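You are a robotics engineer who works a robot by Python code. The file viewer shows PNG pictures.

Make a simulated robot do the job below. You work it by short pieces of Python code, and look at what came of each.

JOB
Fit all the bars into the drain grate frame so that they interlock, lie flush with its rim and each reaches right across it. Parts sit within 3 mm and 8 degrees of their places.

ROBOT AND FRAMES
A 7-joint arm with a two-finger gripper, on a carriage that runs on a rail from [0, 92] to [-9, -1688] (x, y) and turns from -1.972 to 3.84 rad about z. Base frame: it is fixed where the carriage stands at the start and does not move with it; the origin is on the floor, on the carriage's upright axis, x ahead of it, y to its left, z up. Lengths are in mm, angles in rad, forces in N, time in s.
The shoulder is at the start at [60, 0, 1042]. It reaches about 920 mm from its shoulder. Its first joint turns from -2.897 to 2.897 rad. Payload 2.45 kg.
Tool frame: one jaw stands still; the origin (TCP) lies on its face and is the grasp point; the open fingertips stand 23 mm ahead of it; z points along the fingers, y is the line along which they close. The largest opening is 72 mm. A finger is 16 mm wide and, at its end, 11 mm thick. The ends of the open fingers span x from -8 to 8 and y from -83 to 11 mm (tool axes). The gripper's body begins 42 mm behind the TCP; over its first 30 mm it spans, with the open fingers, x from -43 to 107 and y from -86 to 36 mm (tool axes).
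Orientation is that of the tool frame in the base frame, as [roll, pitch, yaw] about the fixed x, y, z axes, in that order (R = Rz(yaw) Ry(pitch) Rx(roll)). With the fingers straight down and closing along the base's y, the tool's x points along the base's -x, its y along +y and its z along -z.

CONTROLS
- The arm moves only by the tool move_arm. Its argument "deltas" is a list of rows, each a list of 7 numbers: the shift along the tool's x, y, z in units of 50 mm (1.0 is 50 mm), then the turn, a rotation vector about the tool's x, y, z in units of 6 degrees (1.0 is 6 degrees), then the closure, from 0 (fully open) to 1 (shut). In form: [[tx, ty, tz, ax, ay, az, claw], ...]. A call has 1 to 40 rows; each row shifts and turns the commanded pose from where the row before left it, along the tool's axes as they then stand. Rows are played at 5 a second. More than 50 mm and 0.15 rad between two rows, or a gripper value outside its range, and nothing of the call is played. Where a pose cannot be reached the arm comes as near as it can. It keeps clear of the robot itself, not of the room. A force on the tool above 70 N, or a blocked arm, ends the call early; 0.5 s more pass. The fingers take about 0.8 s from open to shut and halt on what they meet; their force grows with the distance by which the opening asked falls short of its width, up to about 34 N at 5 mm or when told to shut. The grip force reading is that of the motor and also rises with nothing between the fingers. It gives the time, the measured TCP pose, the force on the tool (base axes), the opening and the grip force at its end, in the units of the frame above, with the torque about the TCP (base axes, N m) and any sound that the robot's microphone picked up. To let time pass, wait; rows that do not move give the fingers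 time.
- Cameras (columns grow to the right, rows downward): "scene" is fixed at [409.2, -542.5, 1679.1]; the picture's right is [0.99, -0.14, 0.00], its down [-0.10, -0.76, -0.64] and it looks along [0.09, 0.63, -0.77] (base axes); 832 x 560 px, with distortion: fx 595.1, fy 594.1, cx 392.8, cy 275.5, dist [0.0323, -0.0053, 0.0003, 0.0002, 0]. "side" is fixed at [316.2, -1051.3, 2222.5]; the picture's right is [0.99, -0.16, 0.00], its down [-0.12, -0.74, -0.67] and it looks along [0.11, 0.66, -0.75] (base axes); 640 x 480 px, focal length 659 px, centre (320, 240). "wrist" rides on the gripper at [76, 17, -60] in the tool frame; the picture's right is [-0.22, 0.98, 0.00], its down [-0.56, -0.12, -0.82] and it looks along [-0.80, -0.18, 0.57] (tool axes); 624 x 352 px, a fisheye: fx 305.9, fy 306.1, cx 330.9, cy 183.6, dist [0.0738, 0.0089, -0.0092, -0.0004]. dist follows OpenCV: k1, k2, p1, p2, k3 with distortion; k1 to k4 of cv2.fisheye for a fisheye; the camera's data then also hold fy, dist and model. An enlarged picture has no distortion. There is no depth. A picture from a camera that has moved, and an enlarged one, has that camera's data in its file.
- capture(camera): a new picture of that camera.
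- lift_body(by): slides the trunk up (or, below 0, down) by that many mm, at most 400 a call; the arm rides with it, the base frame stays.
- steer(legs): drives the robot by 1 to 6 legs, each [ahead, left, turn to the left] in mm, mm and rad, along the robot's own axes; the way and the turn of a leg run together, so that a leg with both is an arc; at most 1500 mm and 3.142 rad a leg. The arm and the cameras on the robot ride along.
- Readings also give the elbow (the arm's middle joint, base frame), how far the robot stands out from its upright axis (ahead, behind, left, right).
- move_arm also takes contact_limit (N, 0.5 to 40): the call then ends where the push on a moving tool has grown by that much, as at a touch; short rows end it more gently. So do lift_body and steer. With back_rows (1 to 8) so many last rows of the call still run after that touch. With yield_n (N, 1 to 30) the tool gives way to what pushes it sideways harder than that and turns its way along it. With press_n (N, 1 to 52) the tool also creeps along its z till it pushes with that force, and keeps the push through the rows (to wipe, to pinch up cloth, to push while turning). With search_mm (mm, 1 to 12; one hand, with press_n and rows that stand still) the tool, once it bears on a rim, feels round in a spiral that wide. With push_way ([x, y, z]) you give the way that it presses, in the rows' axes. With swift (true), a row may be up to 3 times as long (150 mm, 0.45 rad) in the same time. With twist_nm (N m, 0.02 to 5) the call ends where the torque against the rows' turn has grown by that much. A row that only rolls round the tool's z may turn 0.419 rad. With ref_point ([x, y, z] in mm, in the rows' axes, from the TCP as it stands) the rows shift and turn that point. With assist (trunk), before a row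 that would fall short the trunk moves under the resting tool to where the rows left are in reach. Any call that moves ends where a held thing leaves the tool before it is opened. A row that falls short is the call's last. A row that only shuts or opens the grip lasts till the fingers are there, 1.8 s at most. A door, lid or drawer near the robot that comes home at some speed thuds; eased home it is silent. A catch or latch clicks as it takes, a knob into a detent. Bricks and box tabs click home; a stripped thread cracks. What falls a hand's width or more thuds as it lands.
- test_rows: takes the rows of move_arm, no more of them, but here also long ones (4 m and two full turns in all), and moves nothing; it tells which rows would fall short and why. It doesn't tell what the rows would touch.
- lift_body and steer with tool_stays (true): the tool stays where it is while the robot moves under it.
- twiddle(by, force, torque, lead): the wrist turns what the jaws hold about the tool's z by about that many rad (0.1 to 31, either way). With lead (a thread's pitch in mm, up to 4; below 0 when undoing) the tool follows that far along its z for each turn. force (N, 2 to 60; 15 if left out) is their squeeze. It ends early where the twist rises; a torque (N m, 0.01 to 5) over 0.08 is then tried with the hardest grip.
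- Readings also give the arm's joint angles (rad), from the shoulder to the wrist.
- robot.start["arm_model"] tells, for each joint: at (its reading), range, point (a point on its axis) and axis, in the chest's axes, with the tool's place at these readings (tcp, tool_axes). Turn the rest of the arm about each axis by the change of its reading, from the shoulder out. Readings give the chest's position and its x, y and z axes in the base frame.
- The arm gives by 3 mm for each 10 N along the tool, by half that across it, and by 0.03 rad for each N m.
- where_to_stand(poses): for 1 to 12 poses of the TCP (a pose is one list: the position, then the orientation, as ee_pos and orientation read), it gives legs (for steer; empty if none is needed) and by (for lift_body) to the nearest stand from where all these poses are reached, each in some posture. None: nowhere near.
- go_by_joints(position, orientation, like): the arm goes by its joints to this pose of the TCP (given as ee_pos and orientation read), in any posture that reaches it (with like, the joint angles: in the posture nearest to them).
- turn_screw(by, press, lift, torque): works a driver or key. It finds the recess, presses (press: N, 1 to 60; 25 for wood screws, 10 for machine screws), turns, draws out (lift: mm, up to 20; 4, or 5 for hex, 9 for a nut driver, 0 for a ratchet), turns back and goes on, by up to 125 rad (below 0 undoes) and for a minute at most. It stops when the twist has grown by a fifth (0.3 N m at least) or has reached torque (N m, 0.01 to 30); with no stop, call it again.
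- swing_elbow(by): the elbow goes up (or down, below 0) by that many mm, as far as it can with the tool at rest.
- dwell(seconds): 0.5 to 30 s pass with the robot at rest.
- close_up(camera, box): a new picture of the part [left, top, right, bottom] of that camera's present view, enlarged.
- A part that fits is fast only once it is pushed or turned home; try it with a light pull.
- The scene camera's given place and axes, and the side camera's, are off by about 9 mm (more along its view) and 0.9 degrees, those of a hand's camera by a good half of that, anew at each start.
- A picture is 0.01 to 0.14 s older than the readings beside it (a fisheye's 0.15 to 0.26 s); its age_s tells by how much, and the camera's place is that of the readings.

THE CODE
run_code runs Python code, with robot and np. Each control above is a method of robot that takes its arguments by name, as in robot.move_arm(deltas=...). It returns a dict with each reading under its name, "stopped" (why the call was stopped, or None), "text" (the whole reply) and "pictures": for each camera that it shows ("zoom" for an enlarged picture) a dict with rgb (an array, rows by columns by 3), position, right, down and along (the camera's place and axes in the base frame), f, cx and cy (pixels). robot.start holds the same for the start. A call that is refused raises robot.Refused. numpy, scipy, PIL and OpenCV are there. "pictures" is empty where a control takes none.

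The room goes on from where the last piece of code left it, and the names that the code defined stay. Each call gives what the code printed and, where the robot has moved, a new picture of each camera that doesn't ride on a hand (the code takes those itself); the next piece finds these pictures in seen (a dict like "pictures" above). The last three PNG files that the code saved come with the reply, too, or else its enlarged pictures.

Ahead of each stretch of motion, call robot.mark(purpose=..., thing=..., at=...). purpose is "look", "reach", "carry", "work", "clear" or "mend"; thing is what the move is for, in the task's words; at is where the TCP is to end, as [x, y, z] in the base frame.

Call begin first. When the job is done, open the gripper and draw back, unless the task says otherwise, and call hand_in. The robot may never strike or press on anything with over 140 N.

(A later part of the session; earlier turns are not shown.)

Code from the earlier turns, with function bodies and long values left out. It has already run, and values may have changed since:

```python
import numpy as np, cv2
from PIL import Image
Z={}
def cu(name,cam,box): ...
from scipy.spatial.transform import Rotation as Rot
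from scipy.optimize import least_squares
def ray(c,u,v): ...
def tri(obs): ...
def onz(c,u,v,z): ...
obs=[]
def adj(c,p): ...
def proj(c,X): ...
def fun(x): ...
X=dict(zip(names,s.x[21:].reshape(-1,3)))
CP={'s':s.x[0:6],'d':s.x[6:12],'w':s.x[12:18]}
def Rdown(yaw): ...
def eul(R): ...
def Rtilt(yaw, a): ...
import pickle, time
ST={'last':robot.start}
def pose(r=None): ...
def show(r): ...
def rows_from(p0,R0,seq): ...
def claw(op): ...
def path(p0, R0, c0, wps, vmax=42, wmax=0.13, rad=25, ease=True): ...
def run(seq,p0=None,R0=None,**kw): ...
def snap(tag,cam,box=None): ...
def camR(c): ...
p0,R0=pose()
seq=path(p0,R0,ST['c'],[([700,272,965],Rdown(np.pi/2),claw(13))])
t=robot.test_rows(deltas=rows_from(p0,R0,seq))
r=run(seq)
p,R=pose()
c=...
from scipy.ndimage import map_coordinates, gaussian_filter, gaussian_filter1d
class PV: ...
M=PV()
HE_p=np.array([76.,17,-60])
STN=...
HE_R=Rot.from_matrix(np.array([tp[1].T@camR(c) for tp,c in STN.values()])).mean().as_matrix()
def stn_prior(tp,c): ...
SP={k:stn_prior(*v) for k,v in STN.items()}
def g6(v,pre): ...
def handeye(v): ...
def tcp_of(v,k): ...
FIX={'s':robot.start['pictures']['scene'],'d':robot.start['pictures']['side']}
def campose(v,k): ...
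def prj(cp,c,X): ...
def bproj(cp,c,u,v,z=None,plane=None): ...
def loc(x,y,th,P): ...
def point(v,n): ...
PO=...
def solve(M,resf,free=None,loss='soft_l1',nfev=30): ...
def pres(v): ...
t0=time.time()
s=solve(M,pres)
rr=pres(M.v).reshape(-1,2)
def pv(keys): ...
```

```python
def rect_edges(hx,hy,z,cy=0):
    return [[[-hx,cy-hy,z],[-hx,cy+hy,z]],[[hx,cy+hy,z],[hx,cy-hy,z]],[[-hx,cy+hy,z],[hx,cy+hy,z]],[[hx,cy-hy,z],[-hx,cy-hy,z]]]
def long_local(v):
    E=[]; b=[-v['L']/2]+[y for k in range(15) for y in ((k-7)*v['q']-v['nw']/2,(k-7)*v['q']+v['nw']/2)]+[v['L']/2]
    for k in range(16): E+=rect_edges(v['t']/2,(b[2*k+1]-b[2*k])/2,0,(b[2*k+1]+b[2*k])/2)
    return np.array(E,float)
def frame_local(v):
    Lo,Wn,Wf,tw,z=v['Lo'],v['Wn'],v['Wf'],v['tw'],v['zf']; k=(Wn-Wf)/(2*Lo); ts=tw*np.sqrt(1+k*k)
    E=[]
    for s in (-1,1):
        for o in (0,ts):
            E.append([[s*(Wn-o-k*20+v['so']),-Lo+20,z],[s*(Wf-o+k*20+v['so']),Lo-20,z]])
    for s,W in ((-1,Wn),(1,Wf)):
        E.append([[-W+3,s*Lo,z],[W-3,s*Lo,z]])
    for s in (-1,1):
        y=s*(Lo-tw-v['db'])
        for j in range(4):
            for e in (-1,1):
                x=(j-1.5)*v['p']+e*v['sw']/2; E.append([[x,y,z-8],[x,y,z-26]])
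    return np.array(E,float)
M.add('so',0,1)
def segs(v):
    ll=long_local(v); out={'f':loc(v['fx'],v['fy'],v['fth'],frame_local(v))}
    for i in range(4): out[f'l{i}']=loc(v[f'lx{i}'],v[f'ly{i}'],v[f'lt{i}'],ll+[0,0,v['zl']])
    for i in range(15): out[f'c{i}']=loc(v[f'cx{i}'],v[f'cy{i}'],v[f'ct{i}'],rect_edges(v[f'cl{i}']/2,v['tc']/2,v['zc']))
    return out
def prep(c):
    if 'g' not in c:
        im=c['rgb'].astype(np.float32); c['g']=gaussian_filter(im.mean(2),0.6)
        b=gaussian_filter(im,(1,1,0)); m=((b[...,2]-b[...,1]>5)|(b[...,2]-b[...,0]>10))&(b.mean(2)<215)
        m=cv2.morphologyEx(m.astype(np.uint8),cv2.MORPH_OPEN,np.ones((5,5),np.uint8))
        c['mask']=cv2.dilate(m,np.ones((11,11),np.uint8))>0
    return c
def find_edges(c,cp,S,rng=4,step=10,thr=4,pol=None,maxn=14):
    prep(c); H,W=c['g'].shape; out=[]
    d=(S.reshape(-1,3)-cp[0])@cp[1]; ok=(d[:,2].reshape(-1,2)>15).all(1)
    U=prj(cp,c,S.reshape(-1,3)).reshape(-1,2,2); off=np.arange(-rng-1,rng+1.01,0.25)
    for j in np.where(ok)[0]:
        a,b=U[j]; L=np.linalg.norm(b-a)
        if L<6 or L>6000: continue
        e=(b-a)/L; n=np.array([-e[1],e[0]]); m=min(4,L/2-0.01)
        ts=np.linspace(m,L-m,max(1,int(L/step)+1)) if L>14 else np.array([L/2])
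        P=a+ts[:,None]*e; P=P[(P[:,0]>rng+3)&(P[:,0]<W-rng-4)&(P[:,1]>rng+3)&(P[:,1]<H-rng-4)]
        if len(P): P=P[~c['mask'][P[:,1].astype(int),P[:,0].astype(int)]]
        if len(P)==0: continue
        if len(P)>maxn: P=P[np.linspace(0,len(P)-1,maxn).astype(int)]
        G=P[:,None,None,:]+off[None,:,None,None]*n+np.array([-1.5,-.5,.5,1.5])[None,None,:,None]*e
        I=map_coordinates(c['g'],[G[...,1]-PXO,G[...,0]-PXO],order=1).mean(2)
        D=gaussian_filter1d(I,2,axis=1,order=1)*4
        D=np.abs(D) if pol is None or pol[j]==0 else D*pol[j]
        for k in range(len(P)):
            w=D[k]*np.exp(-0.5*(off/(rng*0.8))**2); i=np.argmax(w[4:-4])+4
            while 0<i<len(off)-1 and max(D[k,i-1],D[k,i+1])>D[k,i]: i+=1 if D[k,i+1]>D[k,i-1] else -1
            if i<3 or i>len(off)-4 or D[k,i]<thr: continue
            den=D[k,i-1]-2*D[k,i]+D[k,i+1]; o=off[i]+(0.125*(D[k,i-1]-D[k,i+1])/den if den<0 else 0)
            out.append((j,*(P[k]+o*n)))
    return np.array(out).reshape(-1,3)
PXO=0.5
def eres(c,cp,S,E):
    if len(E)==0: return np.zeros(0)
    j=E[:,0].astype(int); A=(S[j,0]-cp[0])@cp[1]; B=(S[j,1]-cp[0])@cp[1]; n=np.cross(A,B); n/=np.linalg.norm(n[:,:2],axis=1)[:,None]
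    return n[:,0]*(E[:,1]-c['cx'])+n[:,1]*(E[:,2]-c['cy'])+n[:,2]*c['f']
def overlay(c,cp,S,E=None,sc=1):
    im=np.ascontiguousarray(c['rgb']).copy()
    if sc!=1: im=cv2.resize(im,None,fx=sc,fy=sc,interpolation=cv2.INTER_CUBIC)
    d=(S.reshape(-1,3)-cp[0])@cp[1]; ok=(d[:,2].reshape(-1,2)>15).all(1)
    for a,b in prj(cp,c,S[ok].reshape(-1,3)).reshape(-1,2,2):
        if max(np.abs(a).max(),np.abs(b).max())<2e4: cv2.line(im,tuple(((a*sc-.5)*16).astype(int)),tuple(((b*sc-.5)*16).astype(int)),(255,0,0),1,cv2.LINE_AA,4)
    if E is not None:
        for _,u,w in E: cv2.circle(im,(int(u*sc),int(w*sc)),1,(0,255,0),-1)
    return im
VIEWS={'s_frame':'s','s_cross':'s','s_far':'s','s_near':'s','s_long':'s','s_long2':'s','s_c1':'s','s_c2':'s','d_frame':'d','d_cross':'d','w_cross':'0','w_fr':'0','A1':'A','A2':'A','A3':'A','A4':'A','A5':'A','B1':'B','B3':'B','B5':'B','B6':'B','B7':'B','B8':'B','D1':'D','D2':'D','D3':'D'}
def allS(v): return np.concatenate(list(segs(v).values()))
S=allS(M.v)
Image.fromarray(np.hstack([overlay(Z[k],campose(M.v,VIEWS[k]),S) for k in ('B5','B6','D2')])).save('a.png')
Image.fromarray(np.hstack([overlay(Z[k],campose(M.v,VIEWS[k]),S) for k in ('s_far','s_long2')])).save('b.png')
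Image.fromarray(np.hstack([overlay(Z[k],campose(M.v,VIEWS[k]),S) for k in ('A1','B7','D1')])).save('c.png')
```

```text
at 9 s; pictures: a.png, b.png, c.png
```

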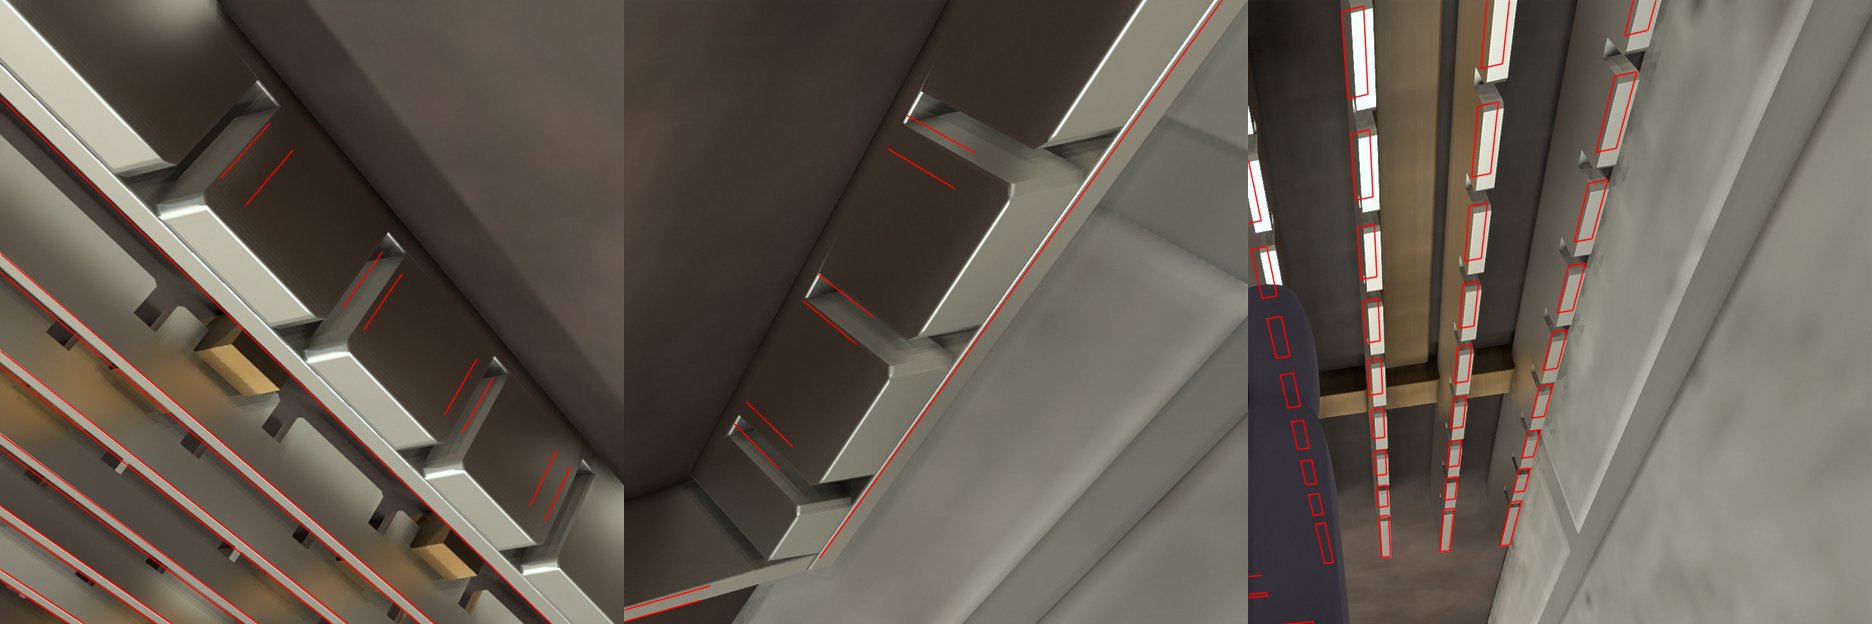

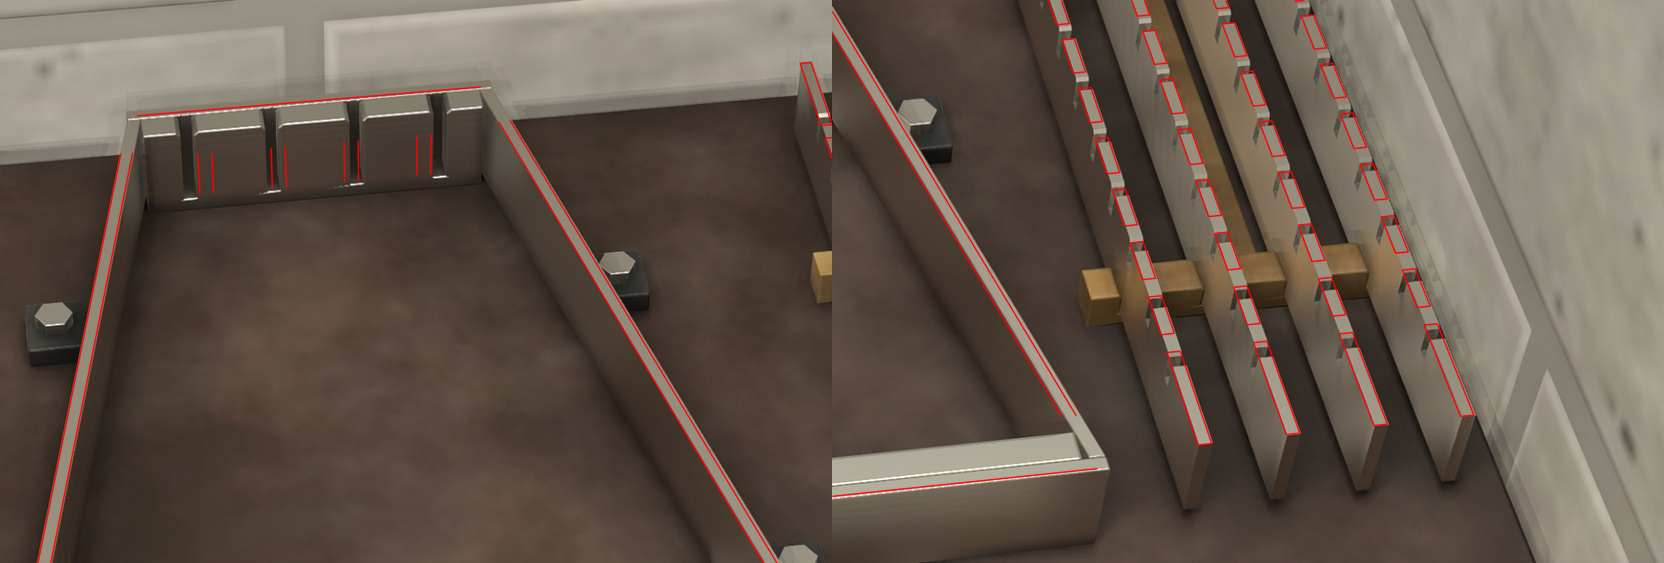

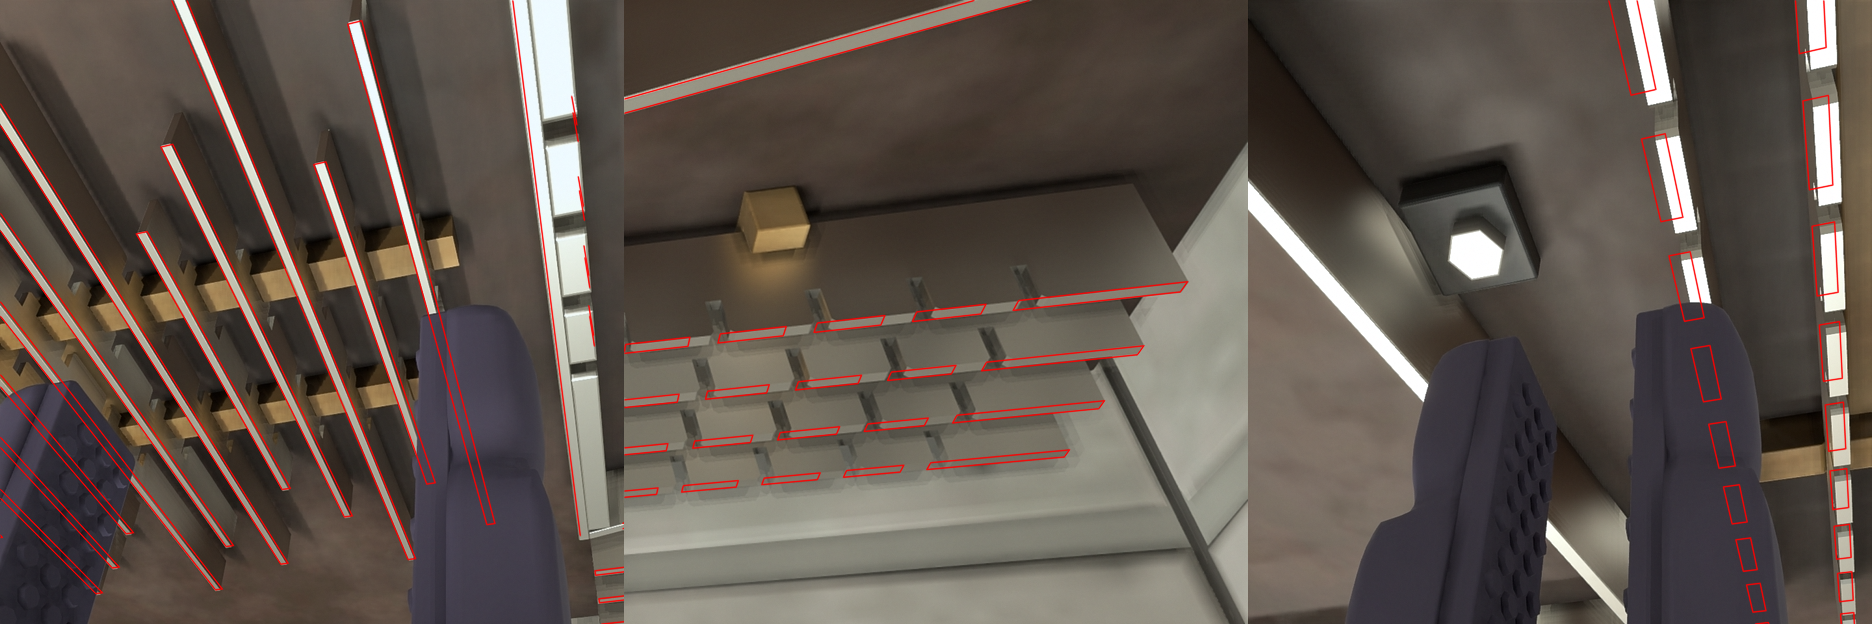

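```python
def frame_local(v):
    Lo,Wn,Wf,tw,z=v['Lo'],v['Wn'],v['Wf'],v['tw'],v['zf']; k=(Wn-Wf)/(2*Lo); ts=tw*np.sqrt(1+k*k)
    E=[]; ys=np.linspace(-Lo+20,Lo-20,7)
    for s in (-1,1):
        for o in (0,ts):
            for a,b in zip(ys[:-1],ys[1:]):
                E.append([[s*(Wn-o-k*(a+Lo)),a,z],[s*(Wn-o-k*(b+Lo)),b,z]])
    for s,W in ((-1,Wn),(1,Wf)):
        xs=np.linspace(-W+3,W-3,4)
        for a,b in zip(xs[:-1],xs[1:]): E.append([[a,s*Lo,z],[b,s*Lo,z]])
    for s in (-1,1):
        y=s*(Lo-tw-v['db'])
        for j in range(4):
            for e in (-1,1):
                x=(j-1.5)*v['p']+e*v['sw']/2; E.append([[x,y,z-8],[x,y,z-26]])
    return np.array(E,float)
M.add('p',30,1); M.add('q',22.5,1); M.add('Lo',198,5); M.add('nw',6.5,2)
PO=[o for o in PO if o[0][0]!='f']
def subl(n): 
    return n
NF=len(frame_local(M.v))
def visible(k,S):
    m=np.ones(len(S),bool)
    near=np.arange(NF-16,NF-8); far=np.arange(NF-8,NF)
    if k not in ('B1','B5','D3'): m[near]=False
    if k not in ('s_far','s_frame','d_frame','B6'): m[far]=False
    if k in ('B1','B5','B8','D3','D1','D2'): # cross bars partly hidden
        if k[0]=='D': m[NF+256:]=False
    if k in ('w_cross','w_fr','A2','A3','B3','B7'): m[NF+128:NF+256]=False
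    return m
def edge_pass(rng,usepts=True,sig=0.6):
    S=allS(M.v); EE={}
    for k,ck in VIEWS.items():
        m=visible(k,S); idx=np.where(m)[0]
        r_=rng*(2 if k in('D1','D2','B5','B6') and rng>3 else 1)
        E=find_edges(Z[k],campose(M.v,ck),S[m],rng=r_,step=16,maxn=6); 
        if len(E): E[:,0]=idx[E[:,0].astype(int)]
        EE[k]=E
    def res(v):
        S=allS(v); cp={k:campose(v,k) for k in set(VIEWS.values())}
        r=[eres(Z[k],cp[VIEWS[k]],S,EE[k])/sig for k in EE]
        if usepts: r.append(pres(v))
        return np.concatenate(r)
    s=solve(M,res,loss='cauchy',nfev=8); return s,EE
# seed station D with hand-picked teeth
SEED=[('D1',0,7,+1,412,103),('D1',0,7,-1,420,136),('D1',0,6,+1,438,232),('D1',1,7,+1,575,68),('D1',1,7,-1,578,102),('D1',1,6,+1,582,204),('D2',3,6,-1,379,80)]
def seedres(v):
    cp=campose(v,'D')
    return np.concatenate([pres(v)]+[prj(cp,Z[k],loc(v[f'lx{i}'],v[f'ly{i}'],v[f'lt{i}'],[0,(n-7)*v['q']+e*v['nw']/2,v['zl']]))[0]-[u,w] for k,i,n,e,u,w in SEED[:6]])
s=solve(M,seedres,free=[k for k in M.n if k not in('q','Lo','p')]); print(s.cost,seedres(M.v)[-12:])
t0=time.time()
for rng in (5,3):
    s,EE=edge_pass(rng,sig=1.0 if rng>3 else .6); print(rng,s.cost,sum(len(e) for e in EE.values()),time.time()-t0)
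def pv(keys): print(' '.join(f'{k}={M.v[k]:.4f}' if abs(M.v[k])<0.1 else f'{k}={M.v[k]:.2f}' for k in keys))
pv(M.n[:32])
for k in ['s','d','h','T0_','TA_','TB_','TD_']: print(k,g6(M.v,k)*[1,1,1,1000,1000,1000])
S=allS(M.v)
Image.fromarray(np.hstack([overlay(Z[k],campose(M.v,VIEWS[k]),S) for k in ('B5','B6','D2')])).save('a.png')
Image.fromarray(np.hstack([overlay(Z[k],campose(M.v,VIEWS[k]),S) for k in ('s_far','s_long2')])).save('b.png')
Image.fromarray(np.hstack([overlay(Z[k],campose(M.v,VIEWS[k]),S) for k in ('A1','B7','D1')])).save('c.png')
```

```text
47.092729515328884 [ 0.09  1.95 -1.41  0.38  0.08 -1.24  0.58  0.33 -0.8  -0.02  0.06 -1.39]
5 1022.0151790329056 4108 12.192309379577637
3 979.2039000806458 4332 24.26474928855896
fx=517.94 fy=272.81 fth=-0.0041 zf=881.70 Lo=197.71 tw=5.44 Wn=152.27 Wf=65.96 zl=884.90 L=385.87 t=4.06 q=22.91 nw=5.28 zc=875.54 tc=3.08 p=30.07 sw=4.96 db=7.93 zb=882.00 zs=854.00 lx0=701.95 ly0=272.50 lt0=-0.0041 lx1=727.98 ly1=272.41 lt1=-0.0040 lx2=754.03 ly2=272.32 lt2=-0.0041 lx3=780.00 ly3=272.18 lt3=-0.0040
s [ 3.78  9.38 -0.21  5.33  3.2   0.42]
d [-1.06  2.76  2.01 -4.15 -5.08 -0.41]
h [-8.65 -1.02  0.82 -0.97  4.92 -6.43]
T0_ [-0.42 -0.81 -0.19 -0.84  0.3  -1.02]
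TA_ [ 0.37  1.   -0.73  1.71 -0.23 -2.48]
TB_ [ 0.06 -0.07  0.25 -0.89  0.3  -1.18]
TD_ [-0.14 -0.24  0.66 -0.1  -0.08  4.94]
at 9 s; pictures: a.png, b.png, c.png
```

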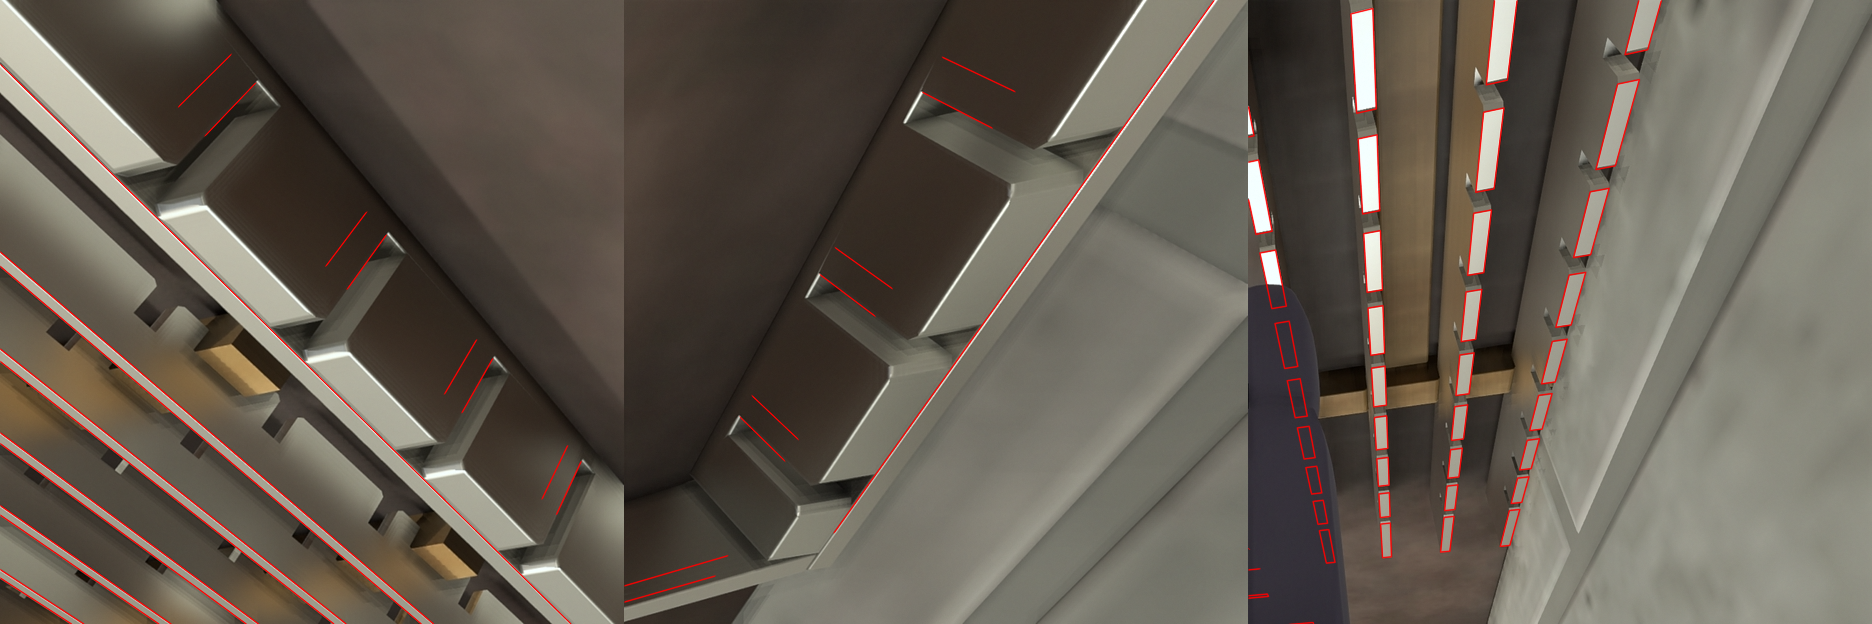

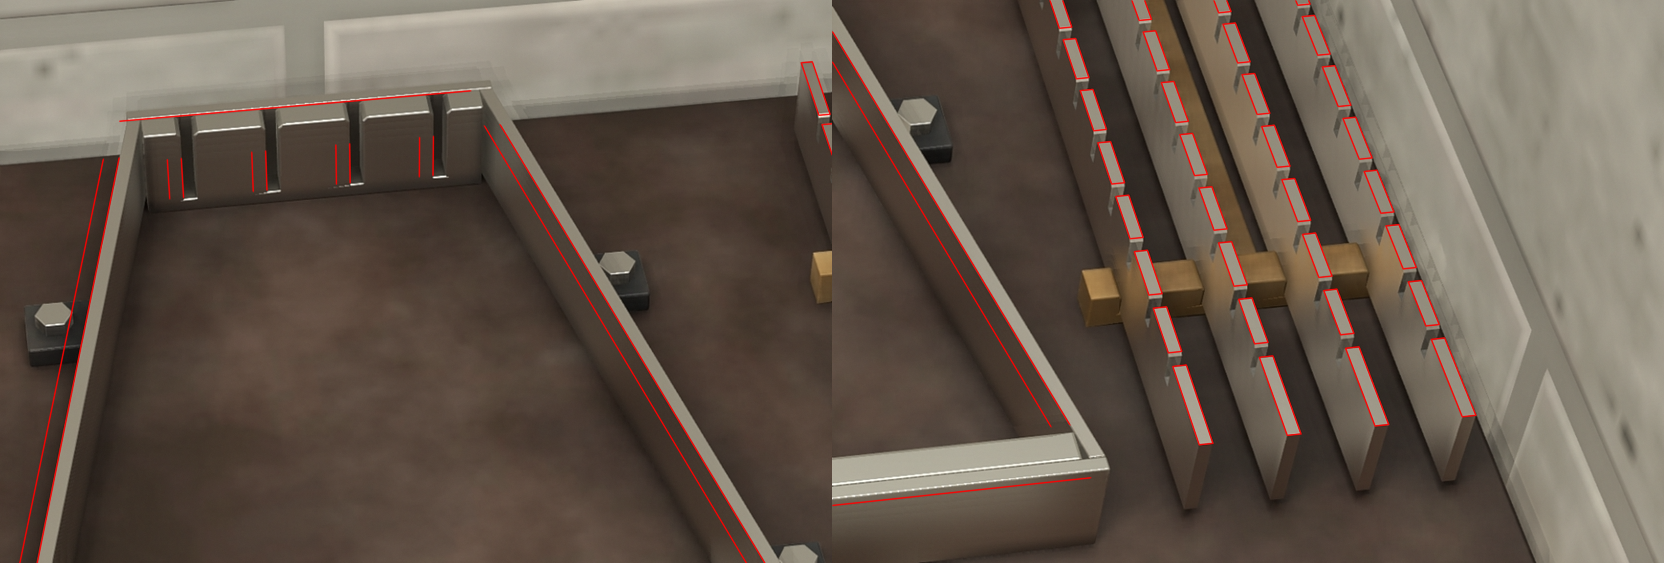

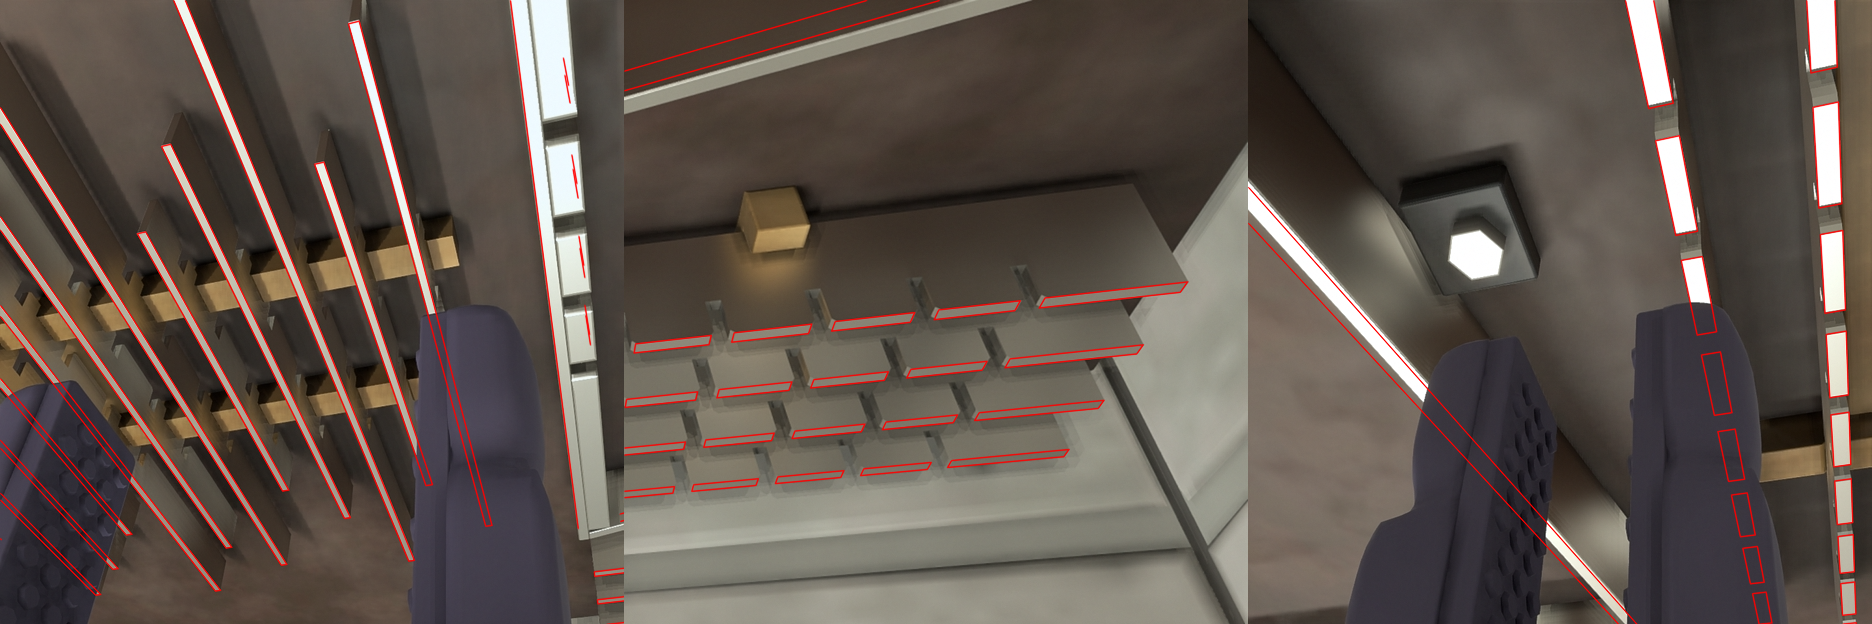

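```python
for k,x in dict(fx=522.9,zf=886,tw=4,db=9.5,Lo=197.7,Wn=151,Wf=64.5,sw=5).items(): M.v[k]=x
FK=['fx','fy','fth','zf','tw','db','Lo','Wn','Wf','sw','p']
def edge_pass(rng,usepts=True,sig=0.6,free=None,extra=None,nfev=8):
    S=allS(M.v); EE={}
    for k,ck in VIEWS.items():
        m=visible(k,S); idx=np.where(m)[0]
        r_=rng*(2 if k in('D1','D2','B5','B6') and rng>3 else 1)
        E=find_edges(Z[k],campose(M.v,ck),S[m],rng=r_,step=16,maxn=6); 
        if len(E): E[:,0]=idx[E[:,0].astype(int)]
        EE[k]=E
    def res(v):
        S=allS(v); cp={k:campose(v,k) for k in set(VIEWS.values())}
        r=[eres(Z[k],cp[VIEWS[k]],S,EE[k])/sig for k in EE]
        if usepts: r.append(pres(v))
        if extra: r.append(extra(v))
        return np.concatenate(r)
    s=solve(M,res,loss='cauchy',nfev=nfev,free=free); return s,EE
for rng in (5,4,3):
    s,EE=edge_pass(rng,sig=1.0 if rng>3 else .6,free=FK,usepts=False); pv(FK)
S=allS(M.v)
Image.fromarray(np.hstack([overlay(Z[k],campose(M.v,VIEWS[k]),S) for k in ('B5','B6','D1')])).save('a.png')
Image.fromarray(np.hstack([overlay(Z[k],campose(M.v,VIEWS[k]),S) for k in ('s_far','s_long2')])).save('b.png')
c=snap('Df','wrist',[235,70,375,210]); c=snap('Df2','wrist',[215,170,385,300])
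def box_edges(x0,x1,y0,y1,z0,z1):
    E=[]
    for y in (y0,y1):
        for z in (z0,z1): E.append([[x0,y,z],[x1,y,z]])
        for x in (x0,x1): E.append([[x,y,z0],[x,y,z1]])
    for x in (x0,x1):
        for z in (z0,z1): E.append([[x,y0,z],[x,y1,z]])
    return np.array(E,float)
FS=np.concatenate([box_edges(-8,8,0,11,-20,23),box_edges(-8,8,-24,-13,-20,23)])
Image.fromarray(np.hstack([overlay(Z['Df'],handeye(M.v),FS),overlay(Z['Df'],(HE_p,HE_R),FS),overlay(Z['Df2'],handeye(M.v),FS)])).save('c.png')
```

```text
fx=522.69 fy=273.24 fth=-0.0051 zf=884.97 tw=4.67 db=9.75 Lo=198.48 Wn=150.90 Wf=64.08 sw=4.78 p=30.03
fx=522.69 fy=273.27 fth=-0.0051 zf=884.90 tw=4.71 db=9.71 Lo=198.49 Wn=150.92 Wf=64.08 sw=4.78 p=30.04
fx=522.69 fy=273.18 fth=-0.0050 zf=884.89 tw=4.71 db=9.56 Lo=198.35 Wn=150.88 Wf=64.16 sw=4.79 p=30.04
at 9 s; pictures: a.png, b.png, c.png
```

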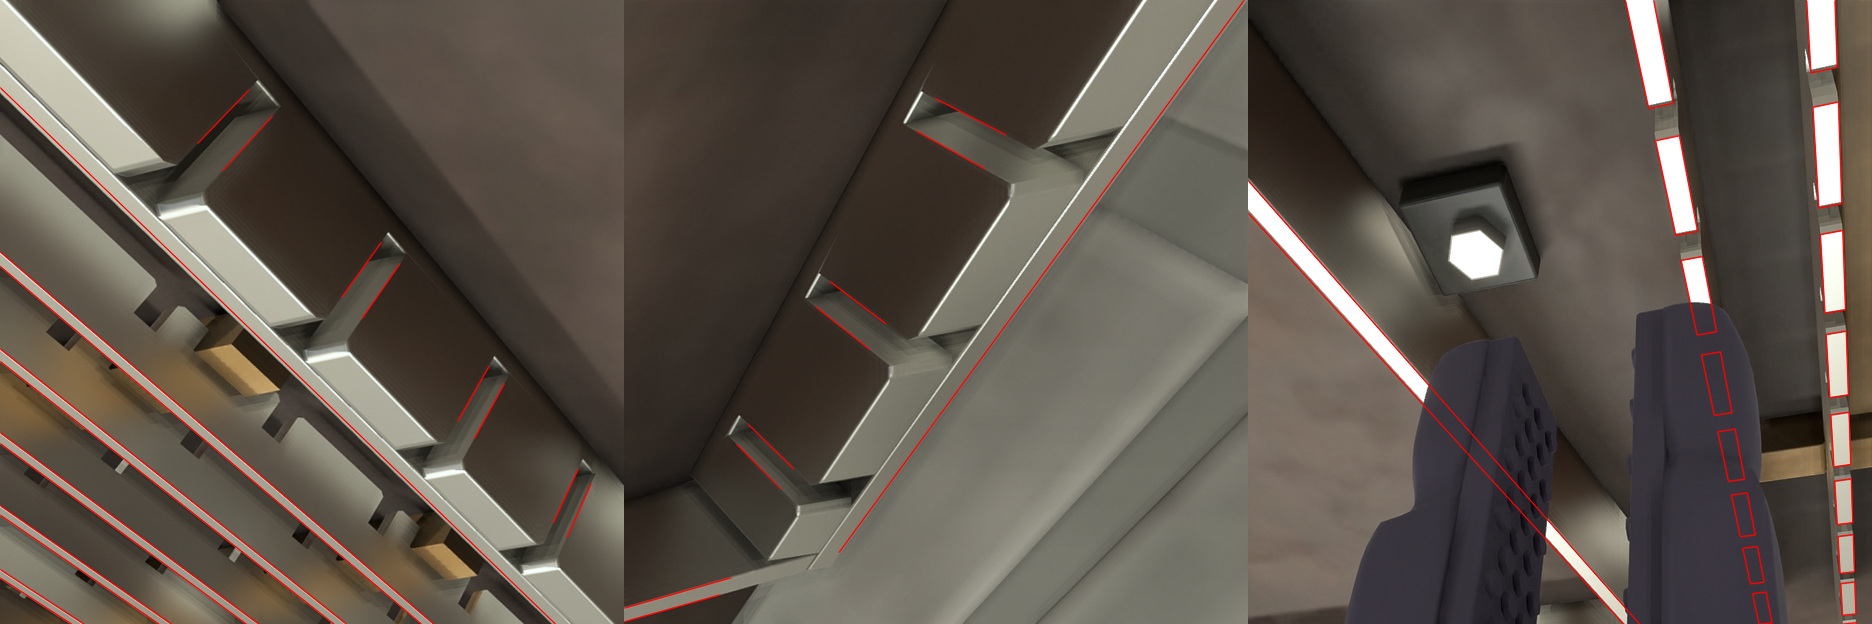

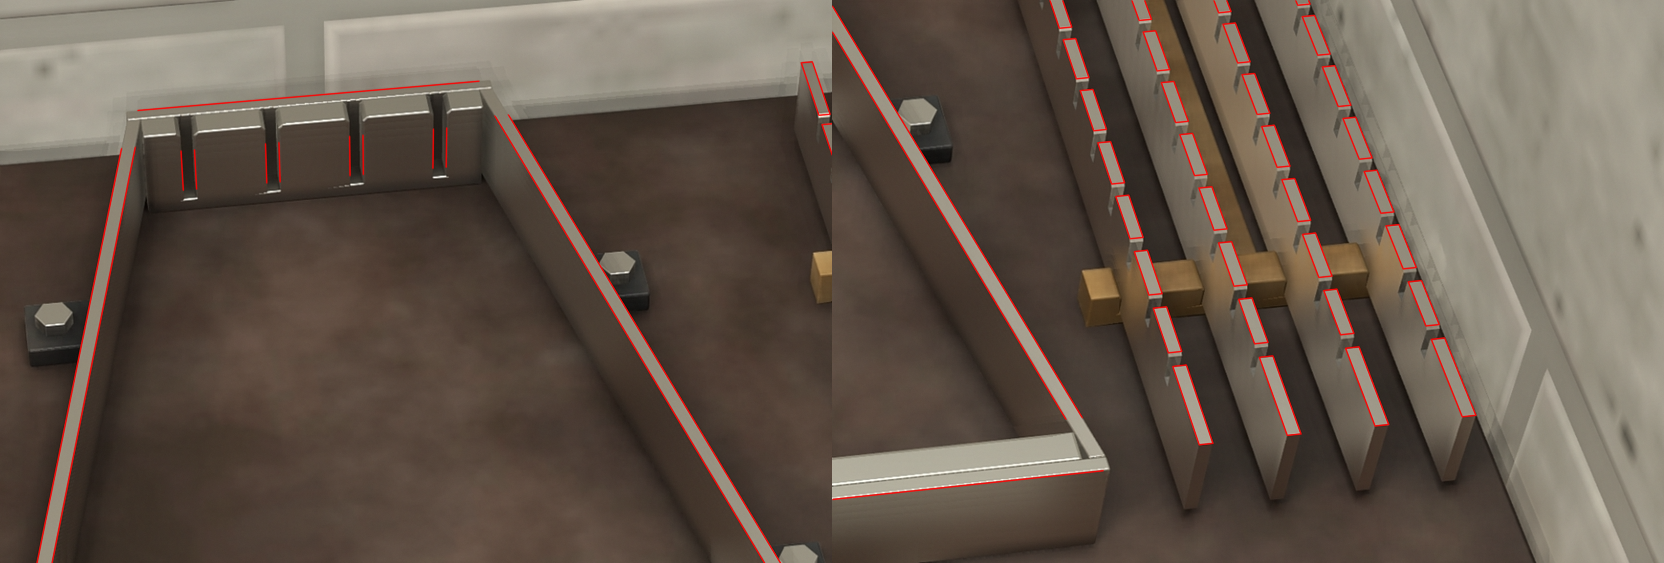

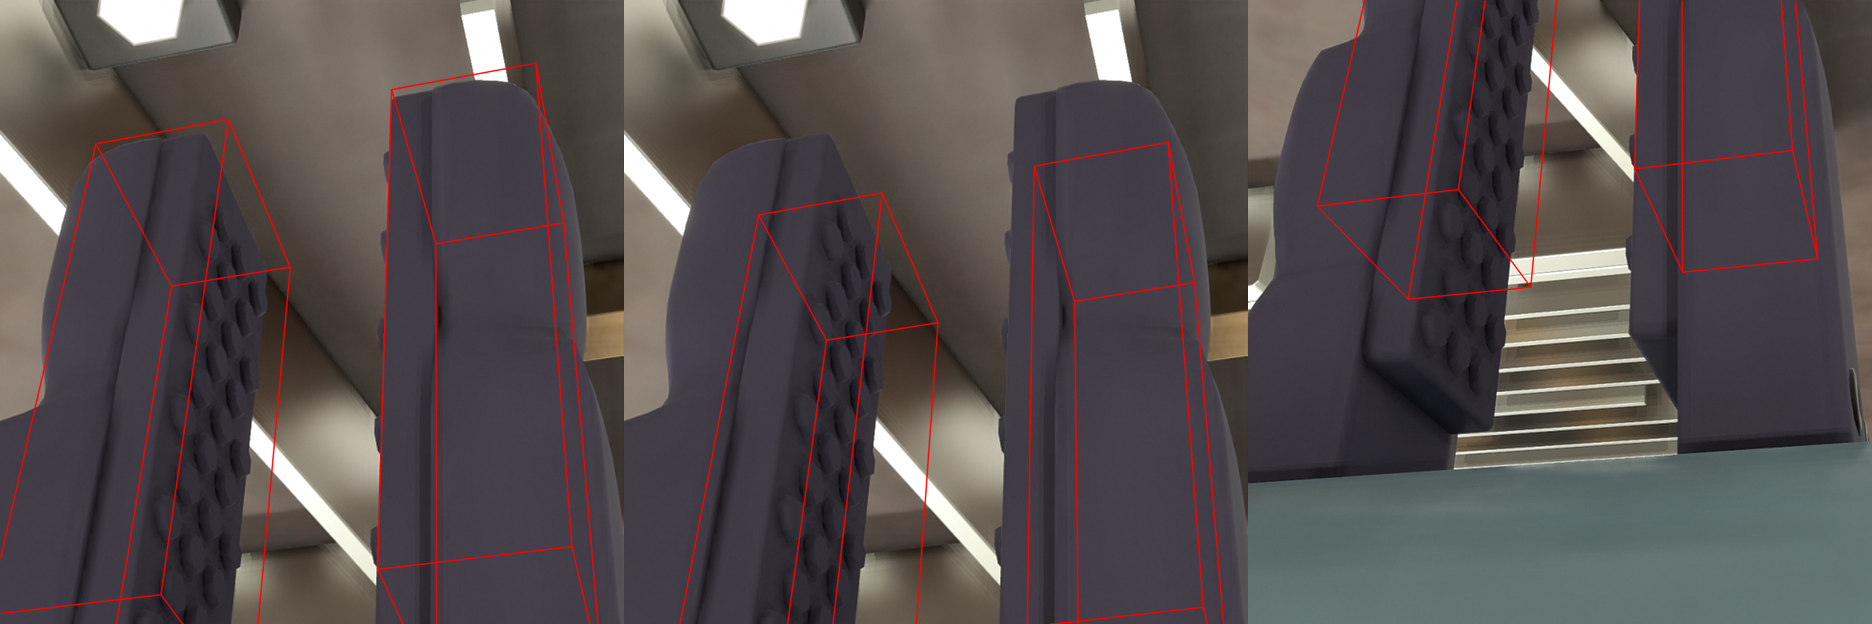

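```python
M.add('rec',0.8,0.4)
def fingres(v):
    he=handeye(v); r=v['rec']
    P=np.array([[8,r,23],[8,-13-r,23],[-8,-13-r,23]]); U=np.array([[392,96],[207,133],[267,272]])
    return ((prj(he,Z['Df'],P)-U)/5).ravel()
for k in STN:
    for j in range(6): M.prior[f'T{k}_{j}']=(0,0.7 if j<3 else 0.002)
for rng in (3,2.5):
    s,EE=edge_pass(rng,sig=.6,usepts=False,extra=fingres); print(s.cost,sum(len(e) for e in EE.values()))
pv(M.n[:32]+['rec']); print(fingres(M.v)*5)
for k in ['s','d','h','T0_','TA_','TB_','TD_']: print(k,g6(M.v,k)*[1,1,1,1000,1000,1000])
for i in range(15): pv([f'cx{i}',f'cy{i}',f'ct{i}',f'cl{i}'])
S=allS(M.v)
for k in EE:
    r_=eres(Z[k],campose(M.v,VIEWS[k]),S,EE[k]); print(k,len(r_),np.median(np.abs(r_)).round(2),end='; ')
def crop(k,x0,y0,x1,y1,sc): return cv2.resize(Z[k]['rgb'][y0:y1,x0:x1],None,fx=sc,fy=sc,interpolation=cv2.INTER_CUBIC)
Image.fromarray(np.hstack([crop('B5',90,120,290,320,4),crop('B6',360,70,560,270,4)])).save('a.png')
Image.fromarray(np.hstack([crop('s_far',110,80,310,220,4),crop('s_near',160,270,360,410,4)])).save('b.png')
Image.fromarray(np.hstack([crop('A1',490,80,624,280,4),crop('D1',500,20,624,220,4),crop('B7',260,230,460,430,4)])).save('c.png')
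```

```text
634.4053448672418 4762
435.41903370736026 4686
fx=523.04 fy=274.02 fth=-0.0065 zf=884.22 Lo=199.05 tw=4.73 Wn=150.70 Wf=64.24 zl=884.33 L=387.13 t=4.05 q=23.02 nw=5.74 zc=874.44 tc=3.07 p=30.03 sw=4.79 db=10.32 zb=882.00 zs=854.00 lx0=702.26 ly0=272.92 lt0=-0.0067 lx1=728.28 ly1=272.74 lt1=-0.0067 lx2=754.30 ly2=272.56 lt2=-0.0068 lx3=780.27 ly3=272.39 lt3=-0.0068 rec=0.89
[ 0.75 -0.73 -0.23 -3.39  4.6   4.18]
s [ 3.79  7.61 -2.95  8.28  4.31 -1.07]
d [-1.05  0.24 -2.41 -1.31 -3.52 -2.36]
h [-8.73 -0.1   1.64 -0.94  4.6  -4.05]
T0_ [-0.74 -0.86  0.04 -1.02  1.23 -1.08]
TA_ [ 0.8   0.48 -1.18  2.03 -0.32 -2.46]
TB_ [ 0.36  0.22  0.44 -0.68  0.53 -0.57]
TD_ [-0.56  0.03  0.79 -0.73  0.33  4.49]
cx0=551.40 cy0=32.60 ct0=-0.0064 cl0=222.32
cx1=551.27 cy1=10.60 ct1=-0.0060 cl1=152.38
cx2=551.08 cy2=-11.43 ct2=-0.0062 cl2=262.38
cx3=550.97 cy3=-33.44 ct3=-0.0061 cl3=182.33
cx4=550.81 cy4=-55.44 ct4=-0.0062 cl4=132.32
cx5=550.35 cy5=-77.46 ct5=-0.0061 cl5=241.56
cx6=550.47 cy6=-99.45 ct6=-0.0060 cl6=202.33
cx7=550.00 cy7=-121.48 ct7=-0.0059 cl7=271.43
cx8=543.90 cy8=-143.46 ct8=-0.0062 cl8=162.33
cx9=543.65 cy9=-165.46 ct9=-0.0056 cl9=212.50
cx10=543.70 cy10=-187.52 ct10=-0.0064 cl10=252.21
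cx11=549.81 cy11=-209.52 ct11=-0.0061 cl11=142.16
cx12=549.38 cy12=-231.52 ct12=-0.0060 cl12=191.64
cx13=543.38 cy13=-253.51 ct13=-0.0062 cl13=232.65
cx14=549.21 cy14=-275.52 ct14=-0.0060 cl14=171.89
s_frame 472 0.14; s_cross 189 0.08; s_far 132 0.07; s_near 68 0.21; s_long 365 0.08; s_long2 286 0.08; s_c1 105 0.17; s_c2 75 0.43; d_frame 367 0.07; d_cross 185 0.1; w_cross 256 0.07; w_fr 236 0.07; A1 127 0.14; A2 195 0.06; A3 199 0.07; A4 121 0.2; A5 26 0.97; B1 174 0.27; B3 143 0.2; B5 106 0.16; B6 49 0.14; B7 124 0.1; B8 196 0.33; D1 153 0.1; D2 266 0.06; D3 71 0.39;
at 9 s; pictures: a.png, b.png, c.png
```

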